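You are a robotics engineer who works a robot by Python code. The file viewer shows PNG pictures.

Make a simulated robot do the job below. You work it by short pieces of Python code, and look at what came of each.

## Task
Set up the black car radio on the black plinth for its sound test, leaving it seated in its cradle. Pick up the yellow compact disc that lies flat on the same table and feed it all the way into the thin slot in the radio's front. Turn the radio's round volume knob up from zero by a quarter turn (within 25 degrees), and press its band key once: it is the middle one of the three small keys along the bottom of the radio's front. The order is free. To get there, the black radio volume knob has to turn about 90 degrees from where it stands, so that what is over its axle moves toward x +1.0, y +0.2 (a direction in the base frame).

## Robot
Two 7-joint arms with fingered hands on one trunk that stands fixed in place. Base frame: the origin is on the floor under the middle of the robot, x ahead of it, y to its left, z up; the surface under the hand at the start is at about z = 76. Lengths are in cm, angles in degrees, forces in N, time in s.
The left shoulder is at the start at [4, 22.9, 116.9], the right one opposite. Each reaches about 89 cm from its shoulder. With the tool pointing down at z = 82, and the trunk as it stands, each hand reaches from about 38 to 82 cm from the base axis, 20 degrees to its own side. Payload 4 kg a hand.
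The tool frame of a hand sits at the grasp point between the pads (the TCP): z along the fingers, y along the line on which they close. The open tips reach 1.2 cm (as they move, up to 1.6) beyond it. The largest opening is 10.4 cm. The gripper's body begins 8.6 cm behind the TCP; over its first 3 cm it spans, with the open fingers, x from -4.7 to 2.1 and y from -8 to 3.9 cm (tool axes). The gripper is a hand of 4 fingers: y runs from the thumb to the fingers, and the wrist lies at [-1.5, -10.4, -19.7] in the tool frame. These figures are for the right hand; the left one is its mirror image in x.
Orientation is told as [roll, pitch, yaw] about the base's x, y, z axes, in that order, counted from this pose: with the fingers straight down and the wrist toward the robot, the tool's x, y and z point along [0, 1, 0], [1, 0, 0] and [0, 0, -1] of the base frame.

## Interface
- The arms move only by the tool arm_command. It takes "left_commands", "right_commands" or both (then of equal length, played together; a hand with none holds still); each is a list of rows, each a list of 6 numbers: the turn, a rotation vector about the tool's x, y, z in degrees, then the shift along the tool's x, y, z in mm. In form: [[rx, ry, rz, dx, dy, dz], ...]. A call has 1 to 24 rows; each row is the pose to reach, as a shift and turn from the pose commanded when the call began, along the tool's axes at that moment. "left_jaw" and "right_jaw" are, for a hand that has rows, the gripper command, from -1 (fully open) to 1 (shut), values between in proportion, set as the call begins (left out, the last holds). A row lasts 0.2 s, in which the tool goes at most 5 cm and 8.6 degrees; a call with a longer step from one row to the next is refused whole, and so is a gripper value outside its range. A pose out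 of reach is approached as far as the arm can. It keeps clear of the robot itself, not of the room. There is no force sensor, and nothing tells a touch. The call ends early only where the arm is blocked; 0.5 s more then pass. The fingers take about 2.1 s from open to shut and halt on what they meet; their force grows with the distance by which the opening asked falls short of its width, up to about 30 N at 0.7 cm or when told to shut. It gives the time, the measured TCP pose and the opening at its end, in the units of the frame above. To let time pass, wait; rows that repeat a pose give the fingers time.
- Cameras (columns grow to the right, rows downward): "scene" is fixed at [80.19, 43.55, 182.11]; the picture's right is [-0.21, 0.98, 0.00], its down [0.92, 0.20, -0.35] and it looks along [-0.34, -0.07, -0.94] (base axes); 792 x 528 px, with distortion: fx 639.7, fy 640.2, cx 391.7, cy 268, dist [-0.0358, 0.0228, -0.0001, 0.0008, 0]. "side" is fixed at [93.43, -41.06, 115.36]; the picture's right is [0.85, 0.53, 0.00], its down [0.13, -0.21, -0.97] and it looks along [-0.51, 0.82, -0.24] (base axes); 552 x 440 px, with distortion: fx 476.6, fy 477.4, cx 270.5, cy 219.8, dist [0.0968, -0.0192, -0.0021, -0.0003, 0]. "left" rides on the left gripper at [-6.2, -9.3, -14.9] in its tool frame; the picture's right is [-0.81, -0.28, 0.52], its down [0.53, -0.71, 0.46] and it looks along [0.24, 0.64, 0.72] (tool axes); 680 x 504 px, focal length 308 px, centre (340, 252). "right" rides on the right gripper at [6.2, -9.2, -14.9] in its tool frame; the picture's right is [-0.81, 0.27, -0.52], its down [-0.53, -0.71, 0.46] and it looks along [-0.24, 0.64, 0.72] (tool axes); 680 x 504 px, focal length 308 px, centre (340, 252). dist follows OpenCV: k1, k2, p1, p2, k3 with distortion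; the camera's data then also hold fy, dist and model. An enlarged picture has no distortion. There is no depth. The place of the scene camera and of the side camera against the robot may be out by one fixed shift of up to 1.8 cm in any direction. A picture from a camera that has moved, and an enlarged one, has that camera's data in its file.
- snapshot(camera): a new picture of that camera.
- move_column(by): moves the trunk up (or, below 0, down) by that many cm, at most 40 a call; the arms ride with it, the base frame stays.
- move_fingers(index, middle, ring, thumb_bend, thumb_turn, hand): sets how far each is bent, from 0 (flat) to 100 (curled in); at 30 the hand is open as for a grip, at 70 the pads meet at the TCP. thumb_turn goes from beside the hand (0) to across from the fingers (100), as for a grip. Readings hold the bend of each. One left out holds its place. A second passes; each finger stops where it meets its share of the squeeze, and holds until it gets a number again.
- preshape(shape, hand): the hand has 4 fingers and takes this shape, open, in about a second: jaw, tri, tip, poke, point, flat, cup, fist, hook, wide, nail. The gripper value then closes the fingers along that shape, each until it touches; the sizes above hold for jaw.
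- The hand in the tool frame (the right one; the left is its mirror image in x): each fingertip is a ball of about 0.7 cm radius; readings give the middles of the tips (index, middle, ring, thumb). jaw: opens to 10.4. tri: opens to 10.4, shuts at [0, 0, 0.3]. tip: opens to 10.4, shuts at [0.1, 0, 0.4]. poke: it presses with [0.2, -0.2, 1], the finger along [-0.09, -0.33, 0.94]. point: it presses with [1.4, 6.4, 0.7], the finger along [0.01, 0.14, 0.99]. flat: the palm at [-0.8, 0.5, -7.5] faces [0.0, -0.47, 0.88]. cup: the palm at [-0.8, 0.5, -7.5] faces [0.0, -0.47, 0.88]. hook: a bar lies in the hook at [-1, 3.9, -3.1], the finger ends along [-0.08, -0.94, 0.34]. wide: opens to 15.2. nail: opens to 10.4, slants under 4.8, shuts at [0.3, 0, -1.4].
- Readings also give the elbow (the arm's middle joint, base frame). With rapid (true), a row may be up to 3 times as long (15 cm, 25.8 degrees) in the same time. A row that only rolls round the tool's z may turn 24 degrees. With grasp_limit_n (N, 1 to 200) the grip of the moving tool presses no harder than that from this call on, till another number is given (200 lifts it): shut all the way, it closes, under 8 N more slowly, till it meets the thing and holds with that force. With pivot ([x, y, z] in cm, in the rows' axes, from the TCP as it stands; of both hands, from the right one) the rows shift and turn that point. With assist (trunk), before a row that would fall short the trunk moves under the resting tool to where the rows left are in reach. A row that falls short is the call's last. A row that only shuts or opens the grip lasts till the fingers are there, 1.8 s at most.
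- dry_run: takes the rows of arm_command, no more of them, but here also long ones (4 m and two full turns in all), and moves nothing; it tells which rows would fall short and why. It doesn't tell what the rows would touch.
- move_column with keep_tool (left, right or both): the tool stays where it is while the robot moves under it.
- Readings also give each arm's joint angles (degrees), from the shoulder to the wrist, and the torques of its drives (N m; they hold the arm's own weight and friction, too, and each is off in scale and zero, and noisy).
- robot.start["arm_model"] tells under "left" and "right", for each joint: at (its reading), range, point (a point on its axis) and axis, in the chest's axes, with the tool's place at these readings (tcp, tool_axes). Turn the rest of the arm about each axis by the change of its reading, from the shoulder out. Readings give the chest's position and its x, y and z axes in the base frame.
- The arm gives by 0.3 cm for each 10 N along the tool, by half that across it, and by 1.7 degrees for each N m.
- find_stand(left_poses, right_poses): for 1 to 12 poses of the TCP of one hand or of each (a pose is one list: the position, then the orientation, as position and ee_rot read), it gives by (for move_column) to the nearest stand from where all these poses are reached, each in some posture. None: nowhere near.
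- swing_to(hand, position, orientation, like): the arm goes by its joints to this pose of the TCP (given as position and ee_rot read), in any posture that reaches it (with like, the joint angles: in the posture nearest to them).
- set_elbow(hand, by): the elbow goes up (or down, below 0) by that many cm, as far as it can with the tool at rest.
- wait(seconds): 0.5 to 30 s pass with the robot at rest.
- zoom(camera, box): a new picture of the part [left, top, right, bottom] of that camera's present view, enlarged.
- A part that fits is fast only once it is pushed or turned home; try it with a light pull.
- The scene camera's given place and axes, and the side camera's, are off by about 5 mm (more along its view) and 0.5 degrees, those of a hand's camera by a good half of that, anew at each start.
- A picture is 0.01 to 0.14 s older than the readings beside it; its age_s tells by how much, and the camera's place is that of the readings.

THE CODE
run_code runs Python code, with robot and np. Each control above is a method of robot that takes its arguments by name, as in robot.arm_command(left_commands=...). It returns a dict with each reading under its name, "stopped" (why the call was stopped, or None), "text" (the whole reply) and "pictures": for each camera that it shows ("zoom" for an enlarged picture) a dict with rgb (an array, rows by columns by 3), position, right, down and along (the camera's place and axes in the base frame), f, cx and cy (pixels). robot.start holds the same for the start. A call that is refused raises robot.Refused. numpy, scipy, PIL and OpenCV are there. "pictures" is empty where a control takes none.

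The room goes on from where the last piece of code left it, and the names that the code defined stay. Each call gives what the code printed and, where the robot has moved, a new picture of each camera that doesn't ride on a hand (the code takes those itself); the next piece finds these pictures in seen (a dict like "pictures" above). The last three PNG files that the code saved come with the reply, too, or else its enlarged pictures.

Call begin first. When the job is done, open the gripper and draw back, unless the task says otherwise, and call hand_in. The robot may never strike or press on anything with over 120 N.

Request:
begin()

```text
The code runs in /workdir/runs/start0.
clock: 0.0
left_position: [42.52, 46.24, 117.18]
left_ee_rot: [0.2, -0.1, 0.4]
left_width: 10.36
left_shape: jaw
left_bend: [30.0, 30.0, 30.0, 30.0, 97.0]
left_fingertips: [[-0.54, 5.9, 0.29], [1.03, 5.86, 0.46], [2.76, 5.97, 0.0], [0.01, -5.87, 0.2]]
left_joint angles: [18.3, 90.0, 19.7, 113.3, 89.9, -90.2, 23.4]
left_joint torques: [8.3, 14.65, 8.1, -1.61, 0.01, 0.62, 0.29]
left_elbow: [6.66, 57.47, 118.68]
right_position: [56.88, 3.05, 115.6]
right_ee_rot: [-0.1, -0.1, 0.0]
right_width: 10.37
right_shape: jaw
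right_bend: [30.0, 30.0, 30.0, 30.0, 97.0]
right_fingertips: [[0.56, 5.82, 0.28], [-1.08, 5.9, 0.4], [-2.79, 5.83, 0.0], [-0.01, -5.89, 0.27]]
right_joint angles: [110.0, 13.6, -83.2, 89.6, -107.3, 92.3, -105.4]
right_joint torques: [17.66, 2.55, 10.76, -2.97, -0.48, -0.25, 0.13]
right_elbow: [36.17, -27.76, 129.03]
trunk travel left (down, up): [-37.5, 13.2]
chest position: [1.52, 0.09, 116.81]
chest axes: [[0.9999, 0.0004, -0.0135], [-0.0004, 1.0, 0.0], [0.0135, 0.0, 0.9999]]
at 0 s; pictures: scene, side
```

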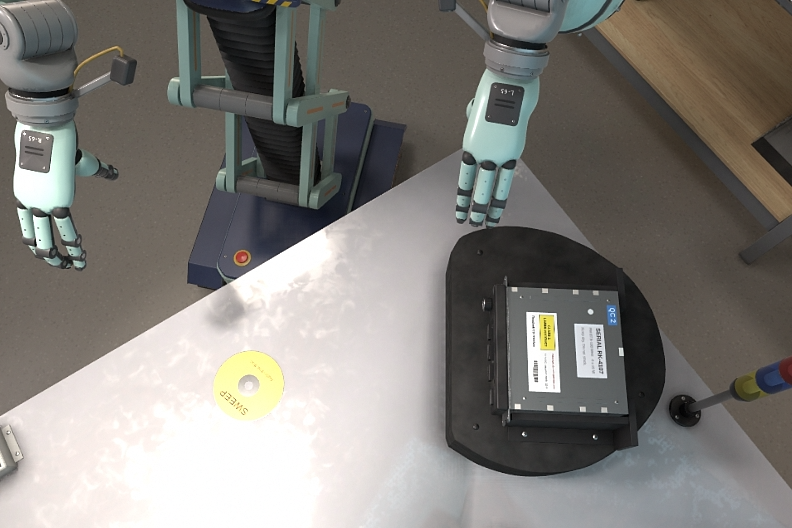

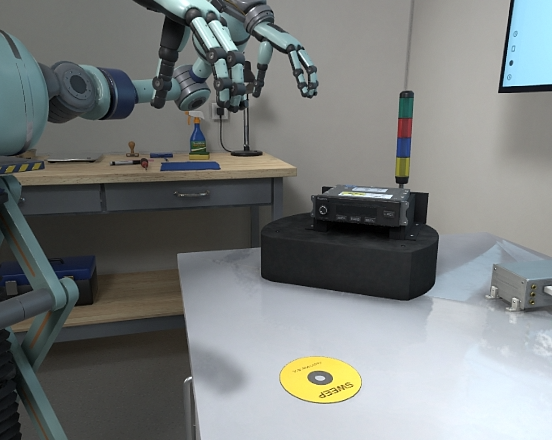

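```python
from PIL import Image
import cv2, json
def save(p,name):
    Image.fromarray(np.asarray(p['rgb']).astype('uint8')).save(name)
print(robot.start.keys())
for k,v in robot.start['pictures'].items():
    print(k,{a:b for a,b in v.items() if a!='rgb'})
print(robot.start['arm_model'])
z1=robot.zoom(camera='side',box=[290,170,440,260])
print({a:b for a,b in z1['pictures']['zoom'].items() if a!='rgb'})
save(z1['pictures']['zoom'],'z1.png')
z2=robot.zoom(camera='scene',box=[440,250,680,470])
save(z2['pictures']['zoom'],'z2.png')
z3=robot.zoom(camera='scene',box=[180,330,320,440])
save(z3['pictures']['zoom'],'z3.png')
```

```text
dict_keys(['stopped', 'text', 'clock', 'left_position', 'left_ee_rot', 'left_width', 'left_shape', 'left_bend', 'left_fingertips', 'left_joint angles', 'left_joint torques', 'left_elbow', 'right_position', 'right_ee_rot', 'right_width', 'right_shape', 'right_bend', 'right_fingertips', 'right_joint angles', 'right_joint torques', 'right_elbow', 'trunk travel left (down, up)', 'chest position', 'chest axes', 'pictures', 'arm_model'])
scene {'position': array([ 80.19,  43.55, 182.11]), 'right': array([-0.2136,  0.9769,  0.    ]), 'down': array([ 0.9169,  0.2004, -0.3452]), 'along': array([-0.3372, -0.0737, -0.9385]), 'f': 639.7, 'cx': 391.7, 'cy': 268.0, 'fy': 640.2, 'dist': array([-0.0358,  0.0228, -0.0001,  0.0008,  0.    ]), 'model': 'radial', 'age_s': 0.081}
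right {'position': array([ 47.58,   9.45, 130.52]), 'right': array([ 0.2737, -0.8099,  0.5188]), 'down': array([-0.7134, -0.5328, -0.4552]), 'along': array([ 0.6451, -0.2455, -0.7236]), 'f': 308.1, 'cx': 340.0, 'cy': 252.0, 'age_s': 0.107}
left {'position': array([ 33.15,  39.95, 132.09]), 'right': array([-0.2703, -0.8115, -0.518 ]), 'down': array([-0.7157,  0.5292, -0.4557]), 'along': array([ 0.6439,  0.2475, -0.724 ]), 'f': 308.1, 'cx': 340.0, 'cy': 252.0, 'age_s': 0.097}
side {'position': array([ 93.43, -41.06, 115.36]), 'right': array([0.8487, 0.5289, 0.    ]), 'down': array([ 0.1279, -0.2052, -0.9703]), 'along': array([-0.5132,  0.8235, -0.2418]), 'f': 476.6, 'cx': 270.5, 'cy': 219.8, 'fy': 477.4, 'dist': array([ 0.0968, -0.0192, -0.0021, -0.0003,  0.    ]), 'model': 'radial', 'age_s': 0.096}
{'left': {'at': [18.25, 90.01, 19.75, 113.26, 89.87, -90.21, 23.39], 'range': [[-66.0, 170.0], [-23.0, 147.0], [-147.0, 147.0], [2.0, 144.0], [-164.0, 164.0], [-115.0, 115.0], [-172.0, 172.0]], 'point': [[2.42, 15.79, 0.07], [2.42, 22.88, 0.07], [2.42, 33.22, 0.07], [4.79, 57.34, 1.98], [12.96, 56.14, 8.54], [28.33, 47.67, 20.88], [31.76, 47.69, 16.59]], 'axis': [[0.0, -1.0, 0.0], [0.9454, 0.0, 0.326], [0.0001, -1.0, -0.0002], [0.6262, 0.0002, -0.7797], [-0.7163, 0.3949, -0.5752], [-0.3064, -0.9187, -0.2492], [-0.6243, -0.0037, 0.7812]], 'slides': [False, False, False, False, False, False, False], 'tcp': [39.34, 46.24, 1.46], 'tool_axes': [[-0.0041, 1.0, 0.0014], [0.9996, 0.004, 0.0285], [0.0285, 0.0015, -0.9996]]}, 'right': {'at': [110.0, 13.59, -83.19, 89.56, -107.31, 92.32, -105.41], 'range': [[-66.0, 170.0], [-23.0, 147.0], [-147.0, 147.0], [2.0, 144.0], [-164.0, 164.0], [-115.0, 115.0], [-172.0, 172.0]], 'point': [[2.42, -15.8, 0.07], [2.42, -22.9, 0.07], [11.82, -25.32, 3.63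], [34.27, -28.06, 12.53], [38.88, -19.07, 15.56], [42.8, 1.6, 19.77], [46.23, 1.59, 15.47]], 'axis': [[0.0, -1.0, 0.0], [0.3547, 0.0, -0.935], [0.9088, -0.2351, 0.3447], [-0.3782, -0.1153, 0.9185], [0.183, 0.9633, 0.1963], [-0.7538, 0.2657, -0.6009], [0.6231, -0.0011, -0.7821]], 'slides': [False, False, False, False, False, False, False], 'tcp': [53.78, 3.07, 0.33], 'tool_axes': [[0.0007, 1.0, -0.0008], [0.9996, -0.0007, 0.027], [0.027, -0.0009, -0.9996]]}}
{'position': array([ 93.43, -41.06, 115.36]), 'right': array([0.8487, 0.5289, 0.    ]), 'down': array([ 0.1279, -0.2052, -0.9703]), 'along': array([-0.5132,  0.8235, -0.2418]), 'f': 1775.5, 'cx': -72.5, 'cy': 239.2, 'age_s': 0.096}
at 0 s; pictures: z1.png, z2.png, z3.png
```

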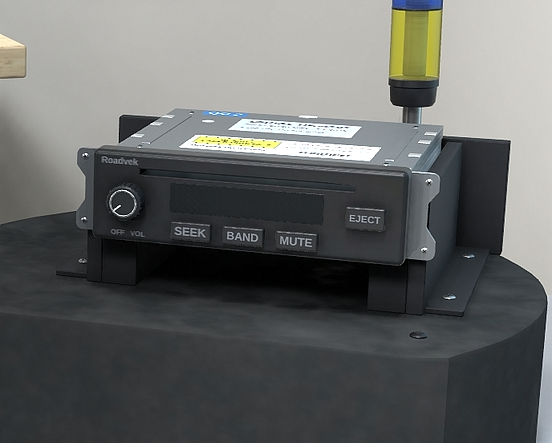

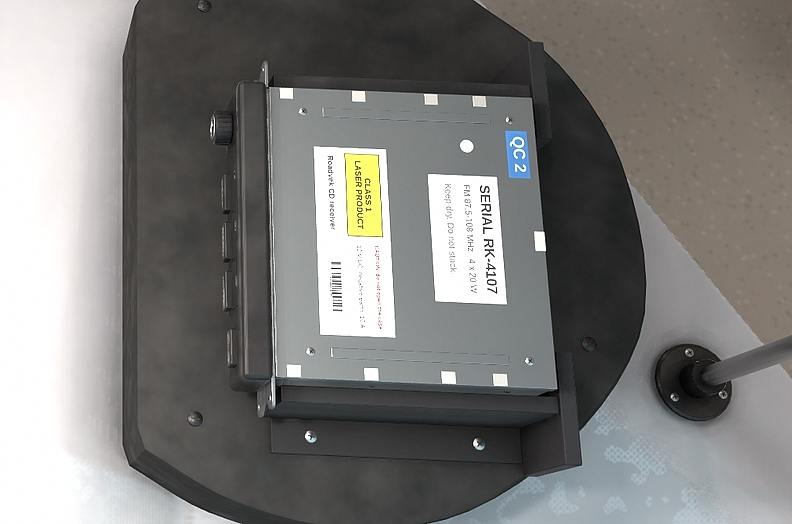

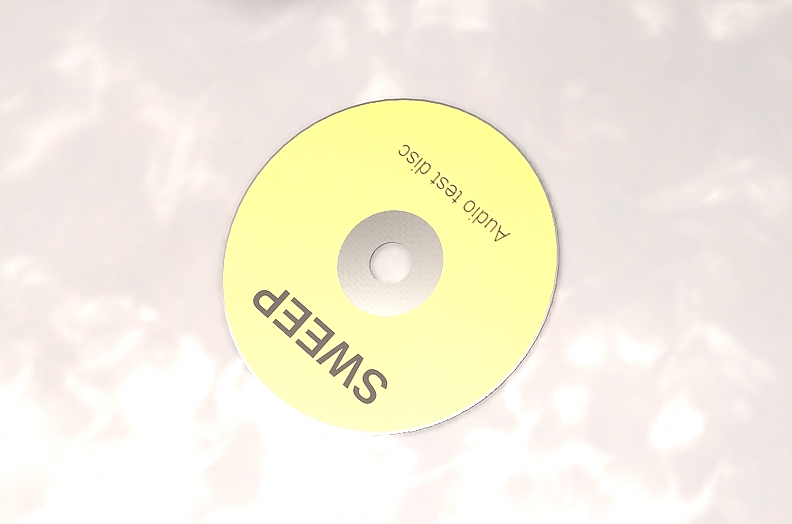

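```python
from scipy.spatial.transform import Rotation as Rot
def ray(p,u,v):
    if 'dist' in p and p.get('dist') is not None:
        K=np.array([[p['f'],0,p['cx']],[0,p.get('fy',p['f']),p['cy']],[0,0,1]])
        x,y=cv2.undistortPoints(np.array([[[u,v]]],float),K,np.array(p['dist'],float))[0,0]
    else:
        x=(u-p['cx'])/p['f'];y=(v-p['cy'])/p.get('fy',p['f'])
    d=np.array(p['along'])+x*np.array(p['right'])+y*np.array(p['down'])
    return np.array(p['position'],float),d/np.linalg.norm(d)
def onz(p,u,v,z):
    o,d=ray(p,u,v);return o+d*(z-o[2])/d[2]
def onplane(p,u,v,pt,n):
    o,d=ray(p,u,v);return o+d*np.dot(np.array(pt)-o,n)/np.dot(d,n)
def tri(*obs):
    A=np.zeros((3,3));b=np.zeros(3);rs=[]
    for p,u,v in obs:
        o,d=ray(p,u,v);M=np.eye(3)-np.outer(d,d);A+=M;b+=M@o;rs.append((o,M))
    X=np.linalg.solve(A,b)
    return X,[round(float(np.linalg.norm(M@(X-o))),2) for o,M in rs]
def proj(p,X):
    X=np.atleast_2d(np.array(X,float))-np.array(p['position'])
    c=np.stack([X@np.array(p['right']),X@np.array(p['down']),X@np.array(p['along'])],1)
    K=np.array([[p['f'],0,p['cx']],[0,p.get('fy',p['f']),p['cy']],[0,0,1]])
    d=np.array(p['dist'],float) if p.get('dist') is not None else np.zeros(5)
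    return cv2.projectPoints(c,np.zeros(3),np.zeros(3),K,d)[0][:,0]
np.set_printoptions(precision=2,suppress=True)
Z1=z1['pictures']['zoom'];Z2=z2['pictures']['zoom'];Z3=z3['pictures']['zoom']
SC=robot.start['pictures']['scene'];SD=robot.start['pictures']['side']
print('disc',tri((Z3,390,262),(SD,320,378)))
print('knob',tri((Z1,122,202),(Z2,213,128)))
print('band',tri((Z1,243,238),(Z2,222,242)))
print('eject',tri((Z1,365,218),(Z2,228,348)))
print('whitedot',tri((Z1,207,121),(Z2,467,146)))
for n in ['left','right']:
    s=robot.snapshot(camera=n)['pictures'][n];save(s,n+'.png')
z=robot.zoom(camera='side',box=[260,340,380,420]);Z4=z['pictures']['zoom'];save(Z4,'z4.png')
```

```text
disc (array([66.89, 16.16, 75.8 ]), [0.52, 0.52])
knob (array([50.11, 50.71, 92.33]), [0.46, 0.46])
band (array([56.78, 52.65, 90.69]), [0.35, 0.35])
eject (array([63.44, 53.87, 92.48]), [0.33, 0.33])
whitedot (array([48.84, 65.66, 94.75]), [0.38, 0.38])
at 0 s; pictures: left.png, right.png, z4.png
```

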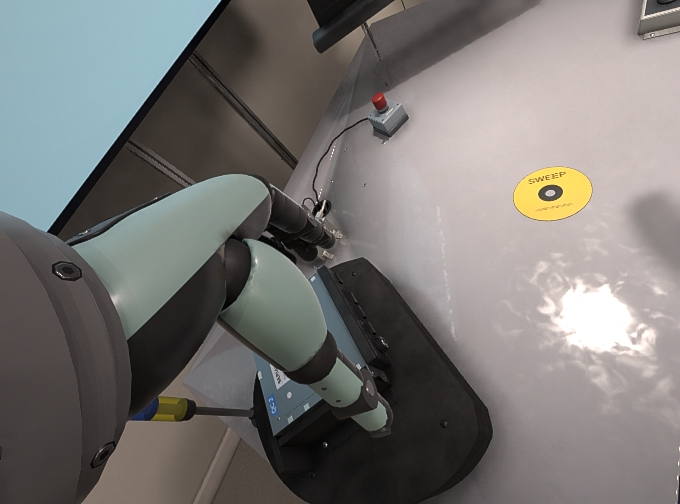

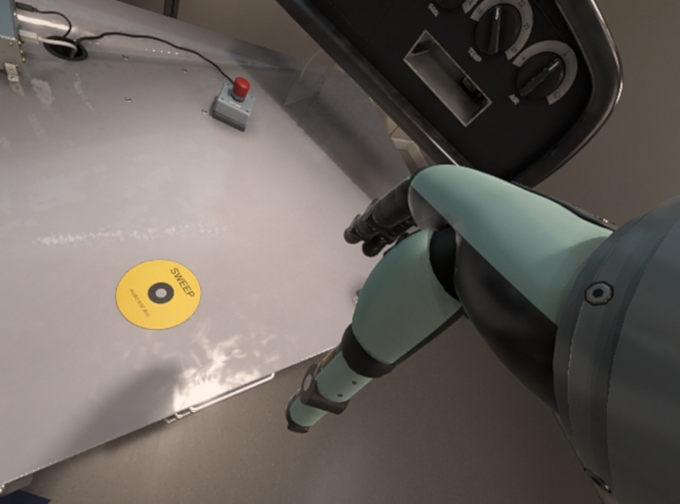

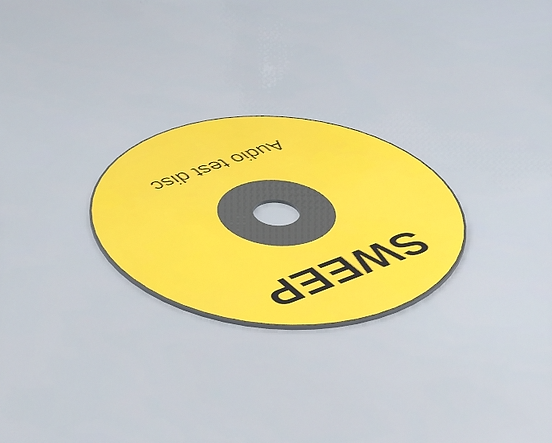

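```python
RC=robot.snapshot(camera='right')['pictures']['right'];LC=robot.snapshot(camera='left')['pictures']['left']
print('disc 4 cams',tri((Z3,390,262),(Z4,276,213),(RC,160.5,293),(LC,551,193)))
print('disc hand cams',tri((RC,160.5,293),(LC,551,193)))
for z in [76]:
    print('edge scene',[onz(SC,*p,z) for p in [(0,415),(200,300),(460,151),(521,158),(790,490)]])
    print('edge side',[onz(SD,*p,z) for p in [(178,254),(187,340),(199,438)]])
    print('edge right',[onz(RC,*p,z) for p in [(0,484),(170,417),(335,348)]])
    print('disc rim',[onz(Z3,*p,z) for p in [(222,275),(559,255),(400,98),(385,435),(390,262)]])
    print('disc rim side',[onz(Z4,*p,z) for p in [(90,210),(466,230),(276,213)]])
    print('disc r',onz(RC,160.5,293,z),onz(LC,551,193,z))
z=robot.zoom(camera='right',box=[100,320,340,480]);save(z['pictures']['zoom'],'z1.png')
z=robot.zoom(camera='side',box=[305,180,405,250]);Z5=z['pictures']['zoom'];save(Z5,'z2.png')
z=robot.zoom(camera='side',box=[120,280,300,440]);save(z['pictures']['zoom'],'z3.png')
```

```text
disc 4 cams (array([66.94, 16.65, 75.91]), [0.52, 0.78, 0.65, 0.09])
disc hand cams (array([66.75, 17.07, 76.58]), [0.23, 0.23])
edge scene [array([ 81.08, -22.39,  76.  ]), array([55.  ,  3.86, 76.  ]), array([16.21, 42.83, 76.  ]), array([15.21, 54.37, 76.  ]), array([ 65.17, 104.79,  76.  ])]
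edge side [array([ 8.91, 48.33, 76.  ]), array([42.34, 14.22, 76.  ]), array([59.7 , -3.09, 76.  ])]
edge right [array([41.12, 17.67, 76.  ]), array([52.45,  5.8 , 76.  ]), array([ 73.68, -15.4 ,  76.  ])]
disc rim [array([69.1 , 10.78, 76.  ]), array([65.9 , 22.12, 76.  ]), array([61.71, 15.05, 76.  ]), array([73.14, 17.95, 76.  ]), array([67.4, 16.4, 76. ])]
disc rim side [array([61.34, 12.94, 76.  ]), array([71.92, 18.21, 76.  ]), array([66.44, 15.92, 76.  ])]
disc r [67.19 17.25 76.  ] [66.86 16.78 76.  ]
at 0 s; pictures: z1.png, z2.png, z3.png
```

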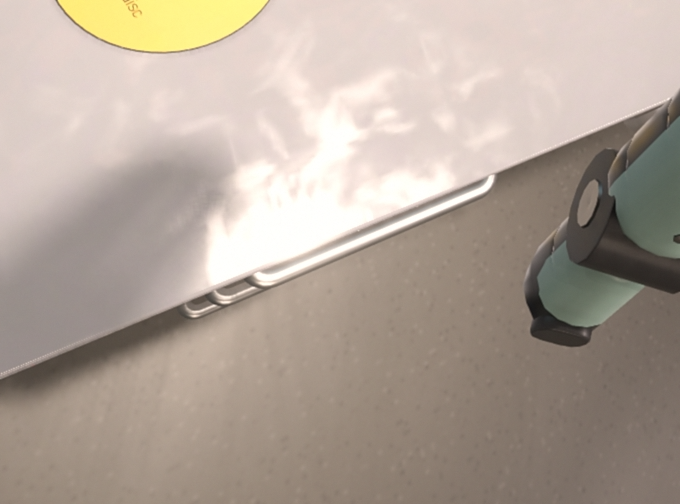

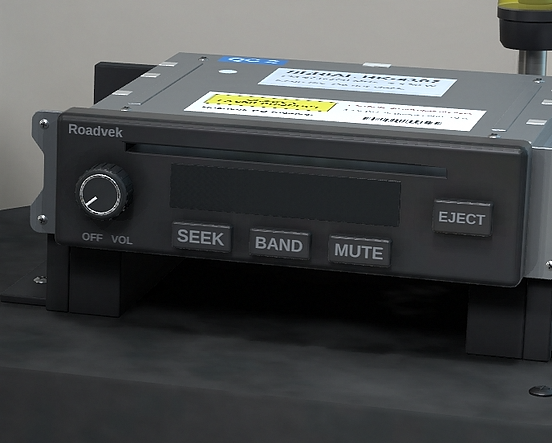

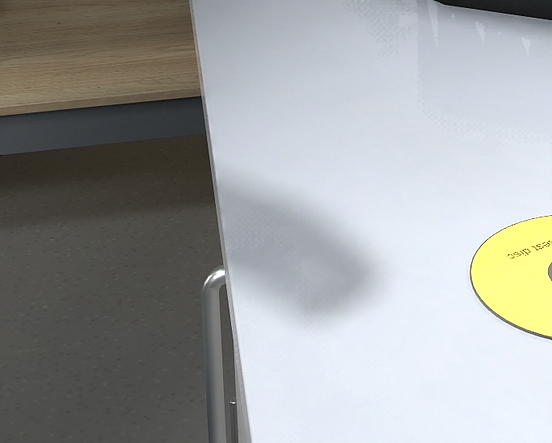

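```python
from scipy.optimize import least_squares
AM=robot.start['arm_model']
R0=np.array([[0,1,0],[1,0,0],[0,0,-1]],float).T
def rpy2R(r): return Rot.from_euler('xyz',r,degrees=True).as_matrix()@R0
def R2rpy(R): return Rot.from_matrix(R@R0.T).as_euler('xyz',degrees=True)
CH=np.array(robot.start['chest position']);CA=np.array(robot.start['chest axes']).T
def fk(h,q,ch=None):
    m=AM[h];ch=CH if ch is None else ch
    R=np.eye(3);t=np.zeros(3);pts=[]
    for i in range(7):
        a=np.array(m['axis'][i]);a=a/np.linalg.norm(a);p=np.array(m['point'][i])
        pts.append(R@p+t)
        Ri=Rot.from_rotvec(a*np.radians(q[i]-m['at'][i])).as_matrix()
        t=R@(p-Ri@p)+t;R=R@Ri
    P=R@np.array(m['tcp'])+t;T=R@np.array(m['tool_axes']).T
    return CA@P+ch,CA@T,np.array([CA@p+ch for p in pts])
def ik(h,P,R,q0,ch=None,w=0.0):
    rg=np.array(AM[h]['range'])
    def f(q):
        p,T,_=fk(h,q,ch)
        return np.r_[p-P,Rot.from_matrix(T@R.T).as_rotvec()*20,w*(q-q0)]
    s=least_squares(f,np.clip(q0,rg[:,0]+1,rg[:,1]-1),bounds=(rg[:,0],rg[:,1]),max_nfev=60)
    return s.x,np.linalg.norm(s.fun[:6])
def Rzy(z,y):
    z=np.array(z,float);z/=np.linalg.norm(z);y=np.array(y,float);y=y-z*(y@z);y/=np.linalg.norm(y)
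    return np.stack([np.cross(y,z),y,z],1)
def hd(a): return np.array([np.cos(np.radians(a)),np.sin(np.radians(a)),0])
def sols(h,P,R,dz=0,n=14,seed=0):
    rg=np.array(AM[h]['range']);rs=np.random.RandomState(seed);out=[]
    for i in range(n):
        q0=rs.uniform(rg[:,0]*.7+rg[:,1]*.3,rg[:,0]*.3+rg[:,1]*.7) if i%2 else rs.uniform(rg[:,0],rg[:,1])
        q,e=ik(h,np.array(P,float),R,q0,CH+[0,0,dz])
        if e<0.1: out.append((np.min(np.minimum(q-rg[:,0],rg[:,1]-q)),q,fk(h,q,CH+[0,0,dz])[2]))
    out.sort(key=lambda a:-a[0]);return out
print(fk('left',robot.start['left_joint angles'])[:2], rpy2R(robot.start['left_ee_rot']))
import time;t=time.time()
for name,P,R in [('pick25',[50,5,76],Rzy(hd(25),[0,0,-1])),('pick45',[50,5,76],Rzy(hd(45),[0,0,-1])),('ins82',[58,42,94],Rzy(hd(82),[0,0,-1])),('ins102',[58,42,94],Rzy(hd(102),[0,0,-1])),('pickA25',[50,5,76],Rzy(hd(25),[0,0,1])),('insA82',[58,42,94],Rzy(hd(82),[0,0,1]))]:
    print(name,R2rpy(R),robot.find_stand(left_poses=[list(map(float,P))+list(map(float,R2rpy(R)))])['text'])
    for m,q,pts in sols('left',P,R,n=10)[:3]: print('   ',round(m),q.round(),'elbow',pts[3].round(),'wrist',pts[5].round())
print(time.time()-t)
```

```text
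(array([ 40.85,  46.31, 117.73]), array([[-0.  ,  1.  ,  0.01],
       [ 1.  ,  0.  ,  0.  ],
       [ 0.  ,  0.01, -1.  ]])) [[-0.01  1.    0.  ]
 [ 1.    0.01  0.  ]
 [ 0.    0.   -1.  ]]
solution.py:74: UserWarning: Gimbal lock detected. Setting third angle to zero since it is not possible to uniquely determine all angles.
pick25 [155.  90.   0.] by: 0.0
    23 [  14.    0.  -53.   92.  -40.  -88. -104.] elbow [14. 21. 84.] wrist [33. -5. 86.]
    17 [   7.   -6.  -44.   92.  -48.  -81. -111.] elbow [10. 17. 83.] wrist [33. -5. 86.]
    17 [   7.   -6.  -43.   92.  -49.  -80. -112.] elbow [10. 17. 83.] wrist [33. -5. 86.]
pick45 [135.  90.   0.] by: -10.0
    12 [ 18. -11. -48.  76. -47. -98. -92.] elbow [16. 14. 86.] wrist [ 37. -10.  86.]
    10 [ 16. -13. -45.  76. -51. -95. -94.] elbow [15. 13. 86.] wrist [ 37. -10.  86.]
    9 [  62.   -3. -111.   76. -151.  106.  137.] elbow [ 34.  18. 100.] wrist [ 37. -10.  86.]
ins82 [98. 90.  0.] by: -10.0
    15 [ 39.  -8.   9.  81. 116.  95.  58.] elbow [28. 19. 92.] wrist [ 57.  22. 104.]
    14 [  38.   -2.    1.   81.  -56. -101. -119.] elbow [28. 22. 92.] wrist [ 57.  22. 104.]
    7 [  39.    7.  -10.   81.  -44. -108. -112.] elbow [28. 27. 92.] wrist [ 57.  22. 104.]
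ins102 [78. 90.  0.] by: -10.0
    12 [ 52.  -7.  15.  57. 108. 103.  78.] elbow [33. 19. 98.] wrist [ 64.  23. 104.]
    12 [  52.   -7.   14.   57.  -71. -103. -102.] elbow [33. 19. 98.] wrist [ 64.  23. 104.]
    11 [ 52.  -6.  12.  57. 111. 104.  79.] elbow [33. 20. 98.] wrist [ 64.  23. 104.]
pickA25 [ 25. -90.   0.] by: -30.0
    17 [ 15.  -6. -54.  45.  60.  97. -56.] elbow [14. 17. 84.] wrist [31. -2. 66.]
    14 [  19.   -4.  -65.   45. -109. -101.  122.] elbow [16. 18. 85.] wrist [31. -2. 66.]
    11 [   9.  -12.  -33.   45. -141.  -90.  130.] elbow [12. 14. 84.] wrist [31. -2. 66.]
insA82 [ 82. -90.   0.] by: -20.0
    26 [  27.    5.   -9.   61. -119.  -89.   93.] elbow [22. 25. 88.] wrist [54. 23. 84.]
    21 [ 29.   9. -18.  61.  70.  94. -89.] elbow [23. 28. 88.] wrist [54. 23. 84.]
    19 [  27.   -4.    6.   61. -134.  -82.   99.] elbow [22. 21. 88.] wrist [54. 23. 84.]
4.567970514297485
at 0 s; pictures: scene, side
```

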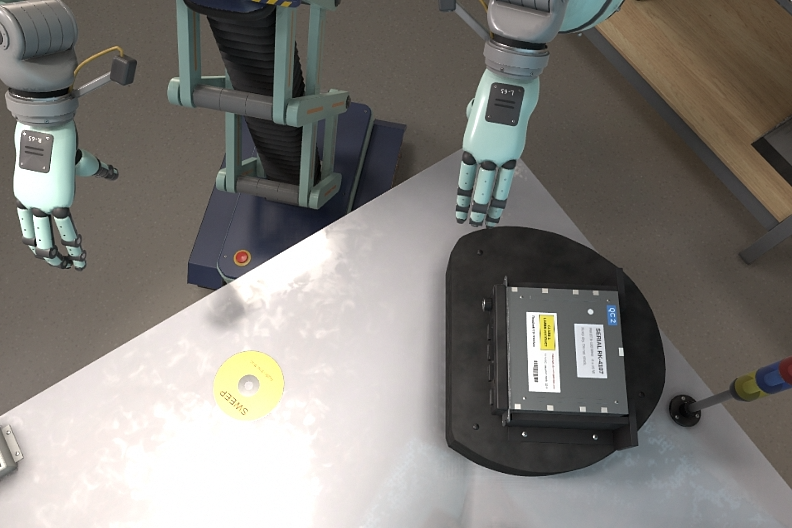

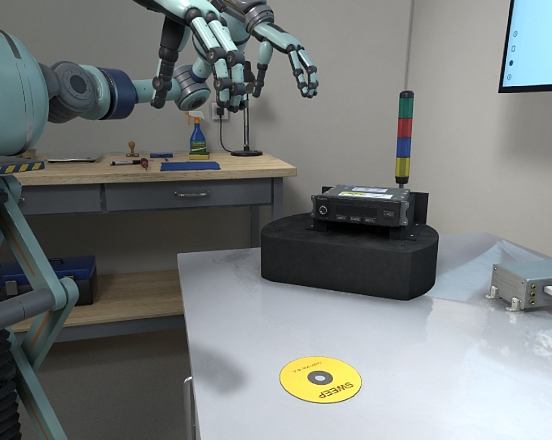

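```python
import warnings;warnings.filterwarnings('ignore')
last=robot.start
CMD={h:(np.array(last[h+'_position'],float),rpy2R(last[h+'_ee_rot'])) for h in ['left','right']}
def meas(h='left',r=None):
    r=r or last
    return np.array(r[h+'_position'],float),rpy2R(r[h+'_ee_rot'])
def sync(h='left'): CMD[h]=meas(h)
def upd(r):
    global last
    last=r;return r
def show(h='left'):
    P,R=meas(h);Pc,Rc=CMD[h]
    print(f"t={last['clock']} stop={last['stopped']} P={P} dP={P-Pc} dR={np.degrees(Rot.from_matrix(R@Rc.T).as_rotvec())} w={last[h+'_width']}\n  q={last[h+'_joint angles']} elb={last[h+'_elbow']} chest={last['chest position']}\n  tq={last[h+'_joint torques']} bend={last[h+'_bend']}")
def torow(h,P,R):
    P0,Ra=CMD[h]
    return [float(v) for v in np.r_[np.degrees(Rot.from_matrix(Ra.T@R).as_rotvec()),10*Ra.T@(P-P0)]]
def interp(Pa,Ra,P,R,sc,sd,minn=1):
    rv=Rot.from_matrix(Ra.T@R).as_rotvec()
    n=int(max(minn,np.ceil(np.linalg.norm(P-Pa)/sc-1e-6),np.ceil(np.degrees(np.linalg.norm(rv))/sd-1e-6)))
    return [(Pa+(P-Pa)*k/n,Ra@Rot.from_rotvec(rv*k/n).as_matrix()) for k in range(1,n+1)]
def play(h,poses,jaw=None,**kw):
    for i in range(0,len(poses),24):
        ch=poses[i:i+24]
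        a={h+'_commands':[torow(h,*p) for p in ch]}
        if jaw is not None and i==0:a[h+'_jaw']=float(jaw)
        r=upd(robot.arm_command(**a,**kw))
        CMD[h]=ch[-1]
        if r['stopped']:
            print('STOPPED',r['text']);sync(h);return r
    return r
def goto(P=None,R=None,h='left',sc=3,sd=6,jaw=None,hold=0,**kw):
    Pa,Ra=CMD[h];P=Pa if P is None else np.array(P,float);R=Ra if R is None else R
    return play(h,interp(Pa,Ra,P,R,sc,sd)+[(P,R)]*hold,jaw,**kw)
def dry(way,h='left',sc=4,sd=8):
    Pa,Ra=CMD[h];ps=[]
    for P,R in way:
        P=np.array(P,float);ps+=interp(Pa,Ra,P,R,sc,sd);Pa,Ra=P,R
    if len(ps)>24: ps=[ps[int(round(i))] for i in np.linspace(0,len(ps)-1,24)]
    t=robot.dry_run(**{h+'_commands':[torow(h,*p) for p in ps]})['text'];print(t);return t
def snap(n,name=None):
    p=robot.snapshot(camera=n)['pictures'][n]
    if name:save(p,name)
    return p
def zoom(n,box,name=None):
    p=robot.zoom(camera=n,box=[int(b) for b in box])['pictures']['zoom']
    if name:save(p,name)
    return p
dry([([46,-42,116],rpy2R([0,0,0]))],'right')
```

```text
every row is in reach
right fingertips at the last pose, as now bent (base frame): [[51.6, -41.4, 115.8], [51.7, -43.1, 115.7], [51.7, -44.8, 116.1], [39.9, -42.0, 115.9]]
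at 0 s; pictures: scene, side
```

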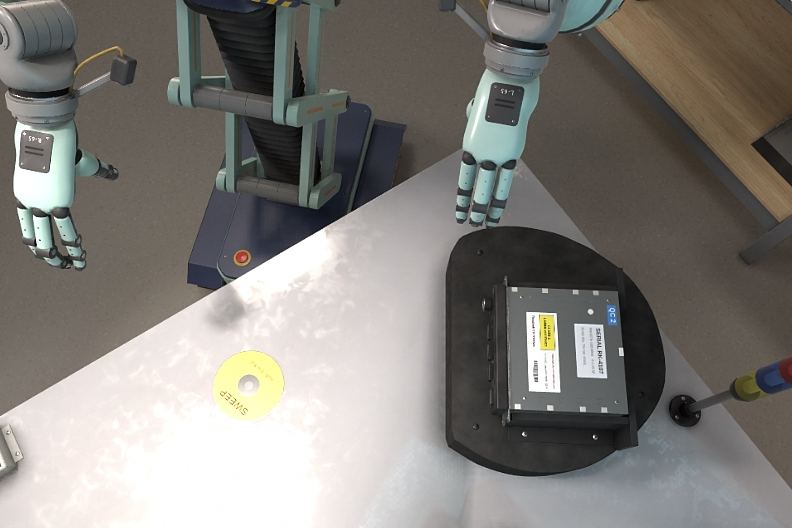

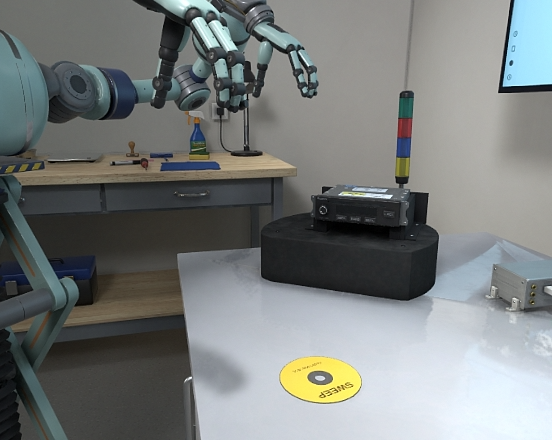

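```python
goto([46,-42,116],rpy2R([0,0,0]),'right',sc=4);show('right')
dry([([58,22,112],rpy2R([0,0,0])),([66,18,92],rpy2R([0,0,0])),([67,17,77],rpy2R([0,0,0])),([55,5,77],rpy2R([0,0,0]))])
goto([56,24,112],rpy2R([0,0,0]),sc=3.5);show()
L1=snap('left','l.png')
```

```text
t=3.6 stop=None P=[ 45.68 -42.15 116.29] dP=[-0.32 -0.15  0.29] dR=[-0.1 -0.   0. ] w=10.37
  q=[106.0, 83.8, -71.2, 114.2, -93.3, 88.5, -150.1] elb=[9.91, -56.74, 119.69] chest=[1.49, 0.11, 116.81]
  tq=[8.26, -2.61, 10.21, -2.75, -0.2, -0.7, 0.09] bend=[30.0, 30.0, 30.0, 30.0, 97.0]
left hand would fall short: row 14, 15, 16, 17, 18, 19, 20, 21, 22, 23 (row 14: joint 1, 2 at its end (1 is at the shoulder); short by 3.3 cm and 0.0 degrees; another posture of the arm reaches the last pose; with assist the robot looks for a place from which the rows are in reach)
left fingertips at the last pose, as now bent (base frame): [[60.7, 4.3, 77.0], [60.8, 6.0, 76.9], [60.9, 7.7, 77.3], [49.0, 4.9, 77.0]]
t=6.4 stop=None P=[ 55.73  23.89 112.32] dP=[-0.27 -0.11  0.32] dR=[ 0.1 -0.3 -0.2] w=10.37
  q=[-30.4, 136.8, 38.9, 110.6, 93.8, -51.3, 58.7] elb=[19.28, 45.2, 138.8] chest=[1.47, 0.1, 116.81]
  tq=[15.4, 5.42, 7.71, -5.04, -0.17, 0.38, 0.2] bend=[30.0, 30.0, 30.0, 30.0, 97.0]
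at 6 s; pictures: scene, side, l.png
```

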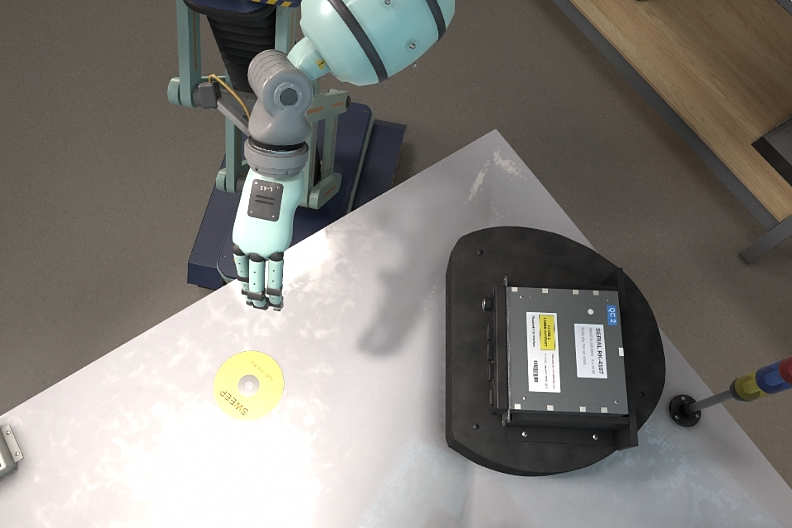

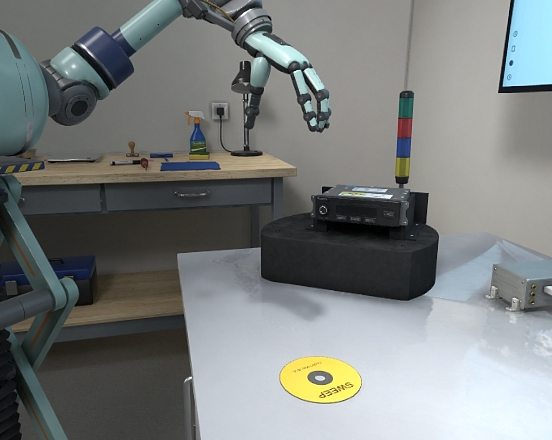

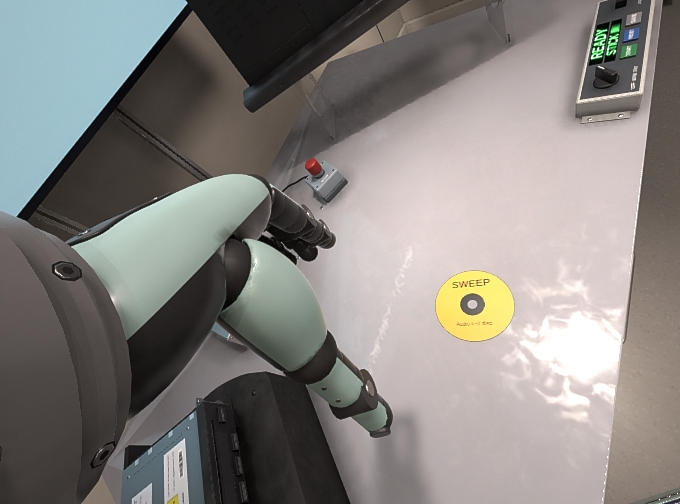

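```python
sync('left');sync('right')
print(fk('left',last['left_joint angles'])[0],last['left_position'])
print('disc',tri((L1,472,304.5),(LC,551,193),(RC,160.5,293)))
def rep(name,P,R,dz=0,n=16,k=4):
    print(name,R2rpy(R))
    seen_=[]
    for m,q,pts in sols('left',P,R,dz=dz,n=n):
        if any(np.abs(q-s).max()<25 for s in seen_):continue
        seen_.append(q);print('   ',round(m),q.round(),'elbow',pts[3].round(),'wrist',pts[5].round())
        if len(seen_)>=k:break
for yaw in [0,-30]:
    rep('slide0',[68,18,77],rpy2R([0,0,yaw]));rep('slide1',[56,6,77],rpy2R([0,0,yaw]))
rep('knob0',[50,51,92.3],Rzy(hd(102),hd(12)))
rep('knob45',[50,51,92.3],Rzy(hd(102),hd(12)+[0,0,-1]))
rep('knob90',[50,51,92.3],Rzy(hd(102),[0,0,-1]))
```

```text
[ 54.31  24.01 113.02] [55.73, 23.89, 112.32]
disc (array([66.78, 16.99, 76.51]), [0.14, 0.2, 0.27])
slide0 [0. 0. 0.]
    53 [ 72.  30. -94.  71.  46. -49.  60.] elbow [ 34.  38. 107.] wrist [58. 20. 97.]
    51 [ 56.  28. -65.  71.  34. -58.  45.] elbow [ 31.  37. 100.] wrist [58. 20. 97.]
    40 [ 43.  17. -36.  71.  19. -66.  28.] elbow [28. 32. 94.] wrist [58. 20. 97.]
    33 [  76.   30. -103.   71. -131.   45. -116.] elbow [ 34.  37. 109.] wrist [58. 20. 97.]
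slide1 [0. 0. 0.]
    42 [ 61.  27. -86.  96.  27. -73.  77.] elbow [ 32.  36. 102.] wrist [46.  8. 97.]
    33 [ 35.  17. -49.  96.   9. -82.  50.] elbow [25. 31. 90.] wrist [46.  8. 97.]
    20 [  79.   25. -109.   96. -144.   64.  -87.] elbow [ 36.  35. 109.] wrist [46.  8. 97.]
    4 [ 16. -19.  -8.  96. -21. -77.   5.] elbow [16. 11. 86.] wrist [46.  8. 97.]
slide0 [  0.   0. -30.]
    52 [ 57.  29. -64.  64.  62. -48.  -1.] elbow [ 31.  37. 101.] wrist [60. 25. 97.]
    42 [ 45.  19. -33.  64.  44. -61. -13.] elbow [29. 33. 95.] wrist [60. 25. 97.]
    2 [ 49. -21.  44.  64. -13. -73. -59.] elbow [30. 13. 97.] wrist [60. 25. 97.]
    2 [  95.   20. -145.   64.  -44.   10.  167.] elbow [ 37.  33. 117.] wrist [60. 25. 97.]
slide1 [  0.   0. -30.]
    49 [ 52.  31. -71.  95.  38. -58.  34.] elbow [29. 38. 98.] wrist [48. 13. 97.]
    44 [ 35.  21. -45.  95.  29. -69.  16.] elbow [24. 33. 91.] wrist [48. 13. 97.]
    26 [  69.   32.  -94.   95. -138.   48. -131.] elbow [ 32.  39. 105.] wrist [48. 13. 97.]
    21 [ 21.  -2. -16.  95.  12. -79. -12.] elbow [19. 21. 86.] wrist [48. 13. 97.]
knob0 [90.  0. 12.]
    37 [ 11.  14.  -2. 101. -67. -71. -23.] elbow [14. 31. 85.] wrist [44. 30. 94.]
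    18 [ 21.  41. -32. 101. -45. -97.  -6.] elbow [16. 44. 92.] wrist [44. 30. 94.]
    14 [ 12.  17.  -4. 101. 115.  74. 158.] elbow [14. 33. 85.] wrist [44. 30. 94.]
    3 [ 21. -20.  33. 101. -91. -33. -33.] elbow [18. 12. 87.] wrist [44. 30. 94.]
knob45 [90. 45. 12.]
    28 [ 23.   7.   6.  99. -53. -87. -77.] elbow [20. 27. 86.] wrist [ 48.  30. 101.]
    24 [ 23.   1.  12.  99. 123.  81.  99.] elbow [20. 24. 86.] wrist [ 48.  30. 101.]
    5 [  33.   43.  -36.   99.  -14. -110.  -43.] elbow [20. 45. 96.] wrist [ 48.  30. 101.]
    1 [ 34. -22.  38.  99. -75. -56. -92.] elbow [24. 12. 91.] wrist [ 48.  30. 101.]
knob90 [78. 90.  0.]
    16 [  40.   -7.   26.   81.  -75.  -94. -118.] elbow [28. 20. 92.] wrist [ 56.  32. 103.]
    14 [ 41.  -9.  28.  81. 103.  92.  62.] elbow [28. 19. 93.] wrist [ 56.  32. 103.]
    1 [ 36.  13.  -1.  81. 134. 114.  74.] elbow [26. 31. 91.] wrist [ 56.  32. 103.]
    1 [106. -13. 146.  81. -24.  43. 119.] elbow [ 37.  17. 124.] wrist [ 56.  32. 103.]
at 6 s; pictures: none, as the robot has not moved
```

```python
Pt=np.array([62,18,103.]);Rt=rpy2R([0,0,-20])
q,e=ik('left',Pt-[1.5,0,-.6],Rt,np.array([65,30,-75,85,45,-60,30.]),w=0.002);print(q,e)
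q0=np.array(last['left_joint angles'])
for s in np.linspace(0,1,7):
    p,T,pts=fk('left',q0+(q-q0)*s);print(p.round(),pts[3].round(),pts[5].round())
r=upd(robot.swing_to(hand='left',position=[float(v) for v in Pt],orientation=[0,0,-20],like=[float(v) for v in q]))
CMD['left']=(Pt,Rt);show()
L2=snap('left','l.png')
```

```text
[ 78.75  43.43 -63.32  98.61  65.2  -77.94  30.91] 0.00033718356886001526
[ 54.  24. 113.] [ 19.  45. 138.] [ 44.  26. 133.]
[ 53.  41. 116.] [ 11.  52. 135.] [ 40.  40. 135.]
[ 49.  50. 112.] [  6.  56. 127.] [ 37.  50. 131.]
[ 50.  51. 105.] [  7.  57. 118.] [ 37.  52. 124.]
[ 54.  43. 100.] [ 13.  56. 111.] [ 43.  48. 119.]
[ 58.  31. 100.] [ 22.  51. 109.] [ 49.  37. 119.]
[ 61.  18. 104.] [ 31.  45. 113.] [ 51.  23. 123.]
t=12.2 stop=None P=[ 61.99  18.04 102.94] dP=[-0.01  0.04 -0.06] dR=[0.07 0.19 0.2 ] w=10.37
  q=[76.2, 42.9, -59.9, 99.0, 63.1, -79.4, 30.2] elb=[30.61, 44.43, 111.94] chest=[1.65, 0.04, 117.18]
  tq=[20.2, 1.37, 8.92, 1.2, 0.01, 0.62, 0.24] bend=[30.0, 30.0, 30.0, 30.0, 97.0]
at 12 s; pictures: scene, side, l.png
```

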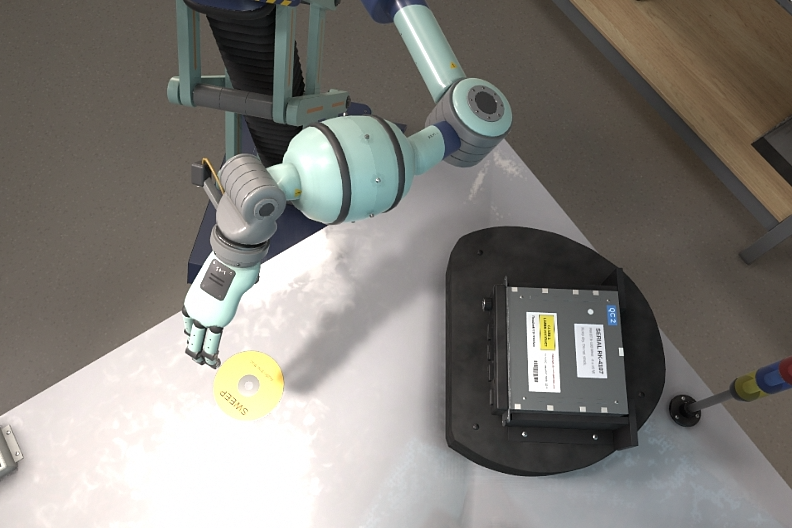

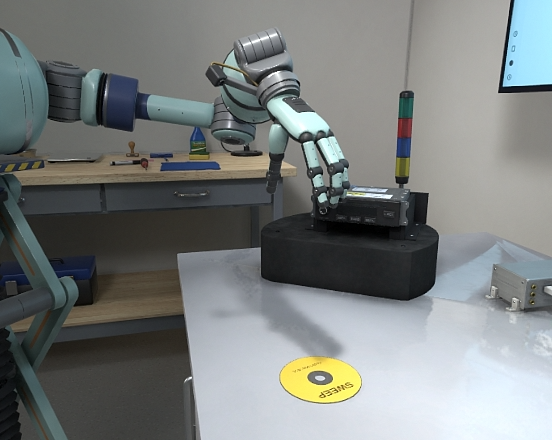

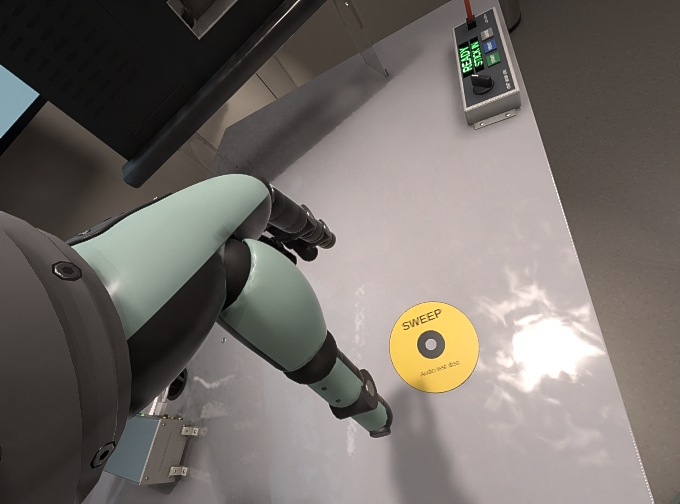

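```python
dry([([66,10,98],rpy2R([0,0,25]))])
goto([66,10,98],rpy2R([0,0,25]),jaw=0.85,hold=4);show();print(last['left_fingertips'])
def tips(h='left'):
    P,R=meas(h);return P+np.array(last[h+'_fingertips'])@R.T
def mark(p,pts,name,r=3):
    im=np.ascontiguousarray(np.asarray(p['rgb']).astype('uint8')).copy()
    for u,v in proj(p,pts):
        if abs(u)<5000 and abs(v)<5000: cv2.circle(im,(int(round(u)),int(round(v))),r,(255,0,0),1,cv2.LINE_AA)
    Image.fromarray(im).save(name)
def zat(n,X,w,name=None,pts=None):
    p=snap(n);u,v=proj(p,X)[0];H,W=p['rgb'].shape[:2];h=w*H/W
    u=np.clip(u,w/2,W-w/2);v=np.clip(v,h/2,H-h/2)
    z=zoom(n,[u-w/2,v-h/2,u+w/2,v+h/2])
    if name:
        if pts is None:save(z,name)
        else:mark(z,pts,name)
    return z
zat('side',meas()[0]+[0,0,3],130,'a.png',tips())
zat('left',meas()[0],200,'b.png',tips())
L3=snap('left','l.png')
```

```text
every row is in reach
left fingertips at the last pose, as now bent (base frame): [[71.5, 11.9, 97.7], [70.9, 13.5, 97.6], [70.2, 15.1, 98.0], [60.6, 7.5, 97.8]]
t=14.8 stop=None P=[66.18 10.11 98.05] dP=[0.18 0.11 0.05] dR=[-0.27  0.1  -0.1 ] w=0.69
  q=[77.7, 20.4, -68.7, 84.9, 38.6, -99.1, 77.2] elb=[36.54, 32.32, 110.66] chest=[1.63, -0.06, 116.82]
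  tq=[22.23, 0.12, 8.36, 1.88, -0.36, 0.18, 0.2] bend=[67.0, 67.0, 67.0, 67.0, 100.0]
[[-0.54, 1.13, 0.36], [1.11, 1.09, 0.47], [2.71, 1.2, -0.03], [-0.04, -1.2, 0.26]]
at 15 s; pictures: scene, side, a.png, b.png, l.png
```

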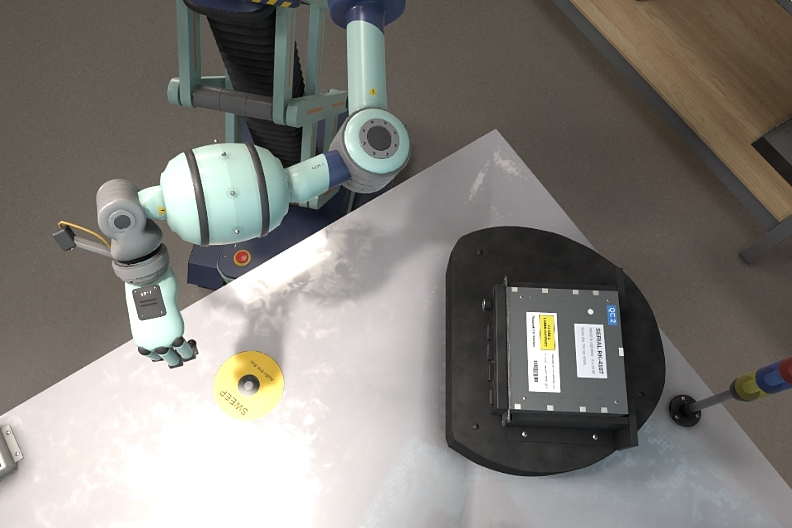

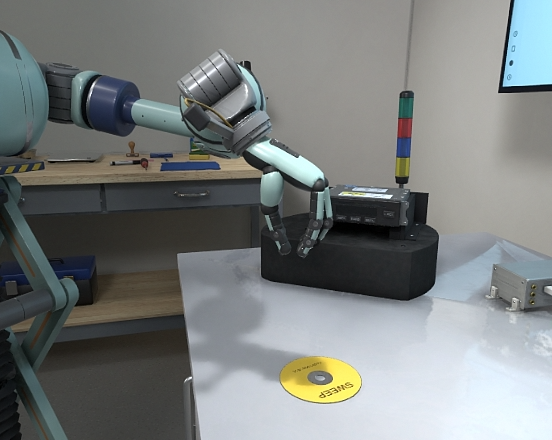

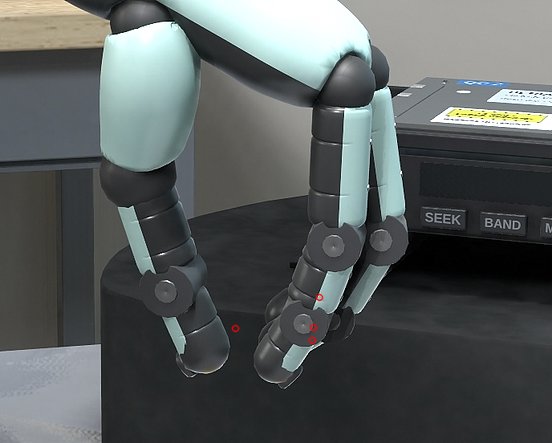

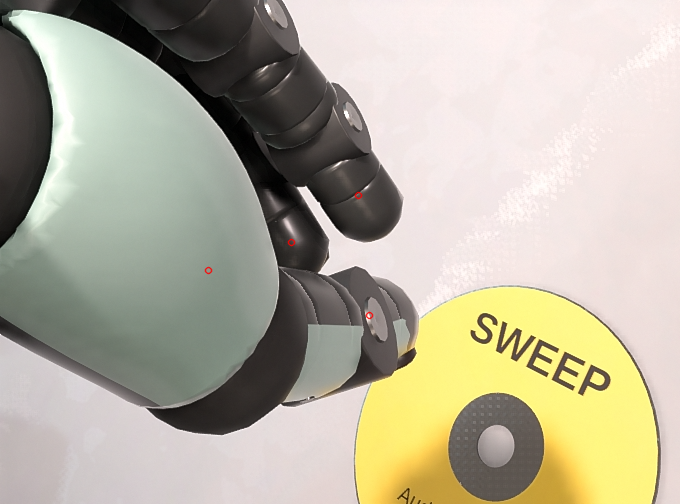

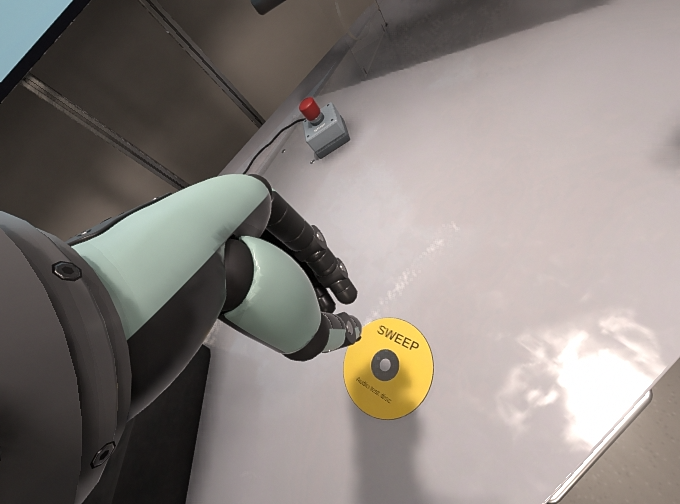

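```python
CAL=[]
ims=[]
for sh,j in [('tri',0.55),('tip',0.55),('poke',None)]:
    upd(robot.preshape(shape=sh,hand='left'));print(sh,'open',last['left_fingertips'],last['left_bend'],last['left_width'])
    if j is not None:
        goto(jaw=j,hold=8);print(sh,j,last['left_fingertips'],last['left_bend'],last['left_width'])
    a=zat('side',meas()[0]+[0,0,3],130);b=zat('left',meas()[0],200)
    CAL.append((sh,a,b,tips(),meas()))
    mark(a,tips(),'a.png');mark(b,tips(),'b.png')
    im=Image.new('RGB',(552+680,504));im.paste(Image.open('a.png'),(0,0));im.paste(Image.open('b.png'),(552,0));im.save(sh+'.png')
import os
os.remove('a.png');os.remove('b.png')
```

```text
tri open [[-0.88, 5.73, 0.28], [0.86, 5.81, 0.43], [2.53, -0.89, -5.11], [0.01, -5.83, 0.21]] [31.0, 31.0, 93.0, 34.0, 97.0] 9.68
tri 0.55 [[-0.8, 1.92, 0.37], [0.88, 1.79, 0.44], [2.53, -0.73, -5.53], [-0.06, -1.89, 0.33]] [61.0, 61.0, 95.0, 61.0, 100.0] 2.28
tip open [[-0.14, 5.65, 0.41], [0.97, -0.48, -4.41], [2.53, -0.73, -5.53], [0.1, -5.82, 0.11]] [32.0, 91.0, 95.0, 33.0, 98.0] 9.63
tip 0.55 [[-0.08, 1.83, 0.45], [0.92, -0.39, -4.67], [2.53, -0.73, -5.53], [-0.01, -1.9, 0.33]] [61.0, 93.0, 95.0, 62.0, 100.0] 2.21
poke open [[-0.05, 0.5, 0.41], [0.89, -0.31, -4.43], [2.52, -0.69, -5.12], [-1.07, -0.03, -3.98]] [68.0, 91.0, 92.0, 100.0, 94.0] 0.0
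at 25 s; pictures: scene, side, tri.png, tip.png, poke.png
```

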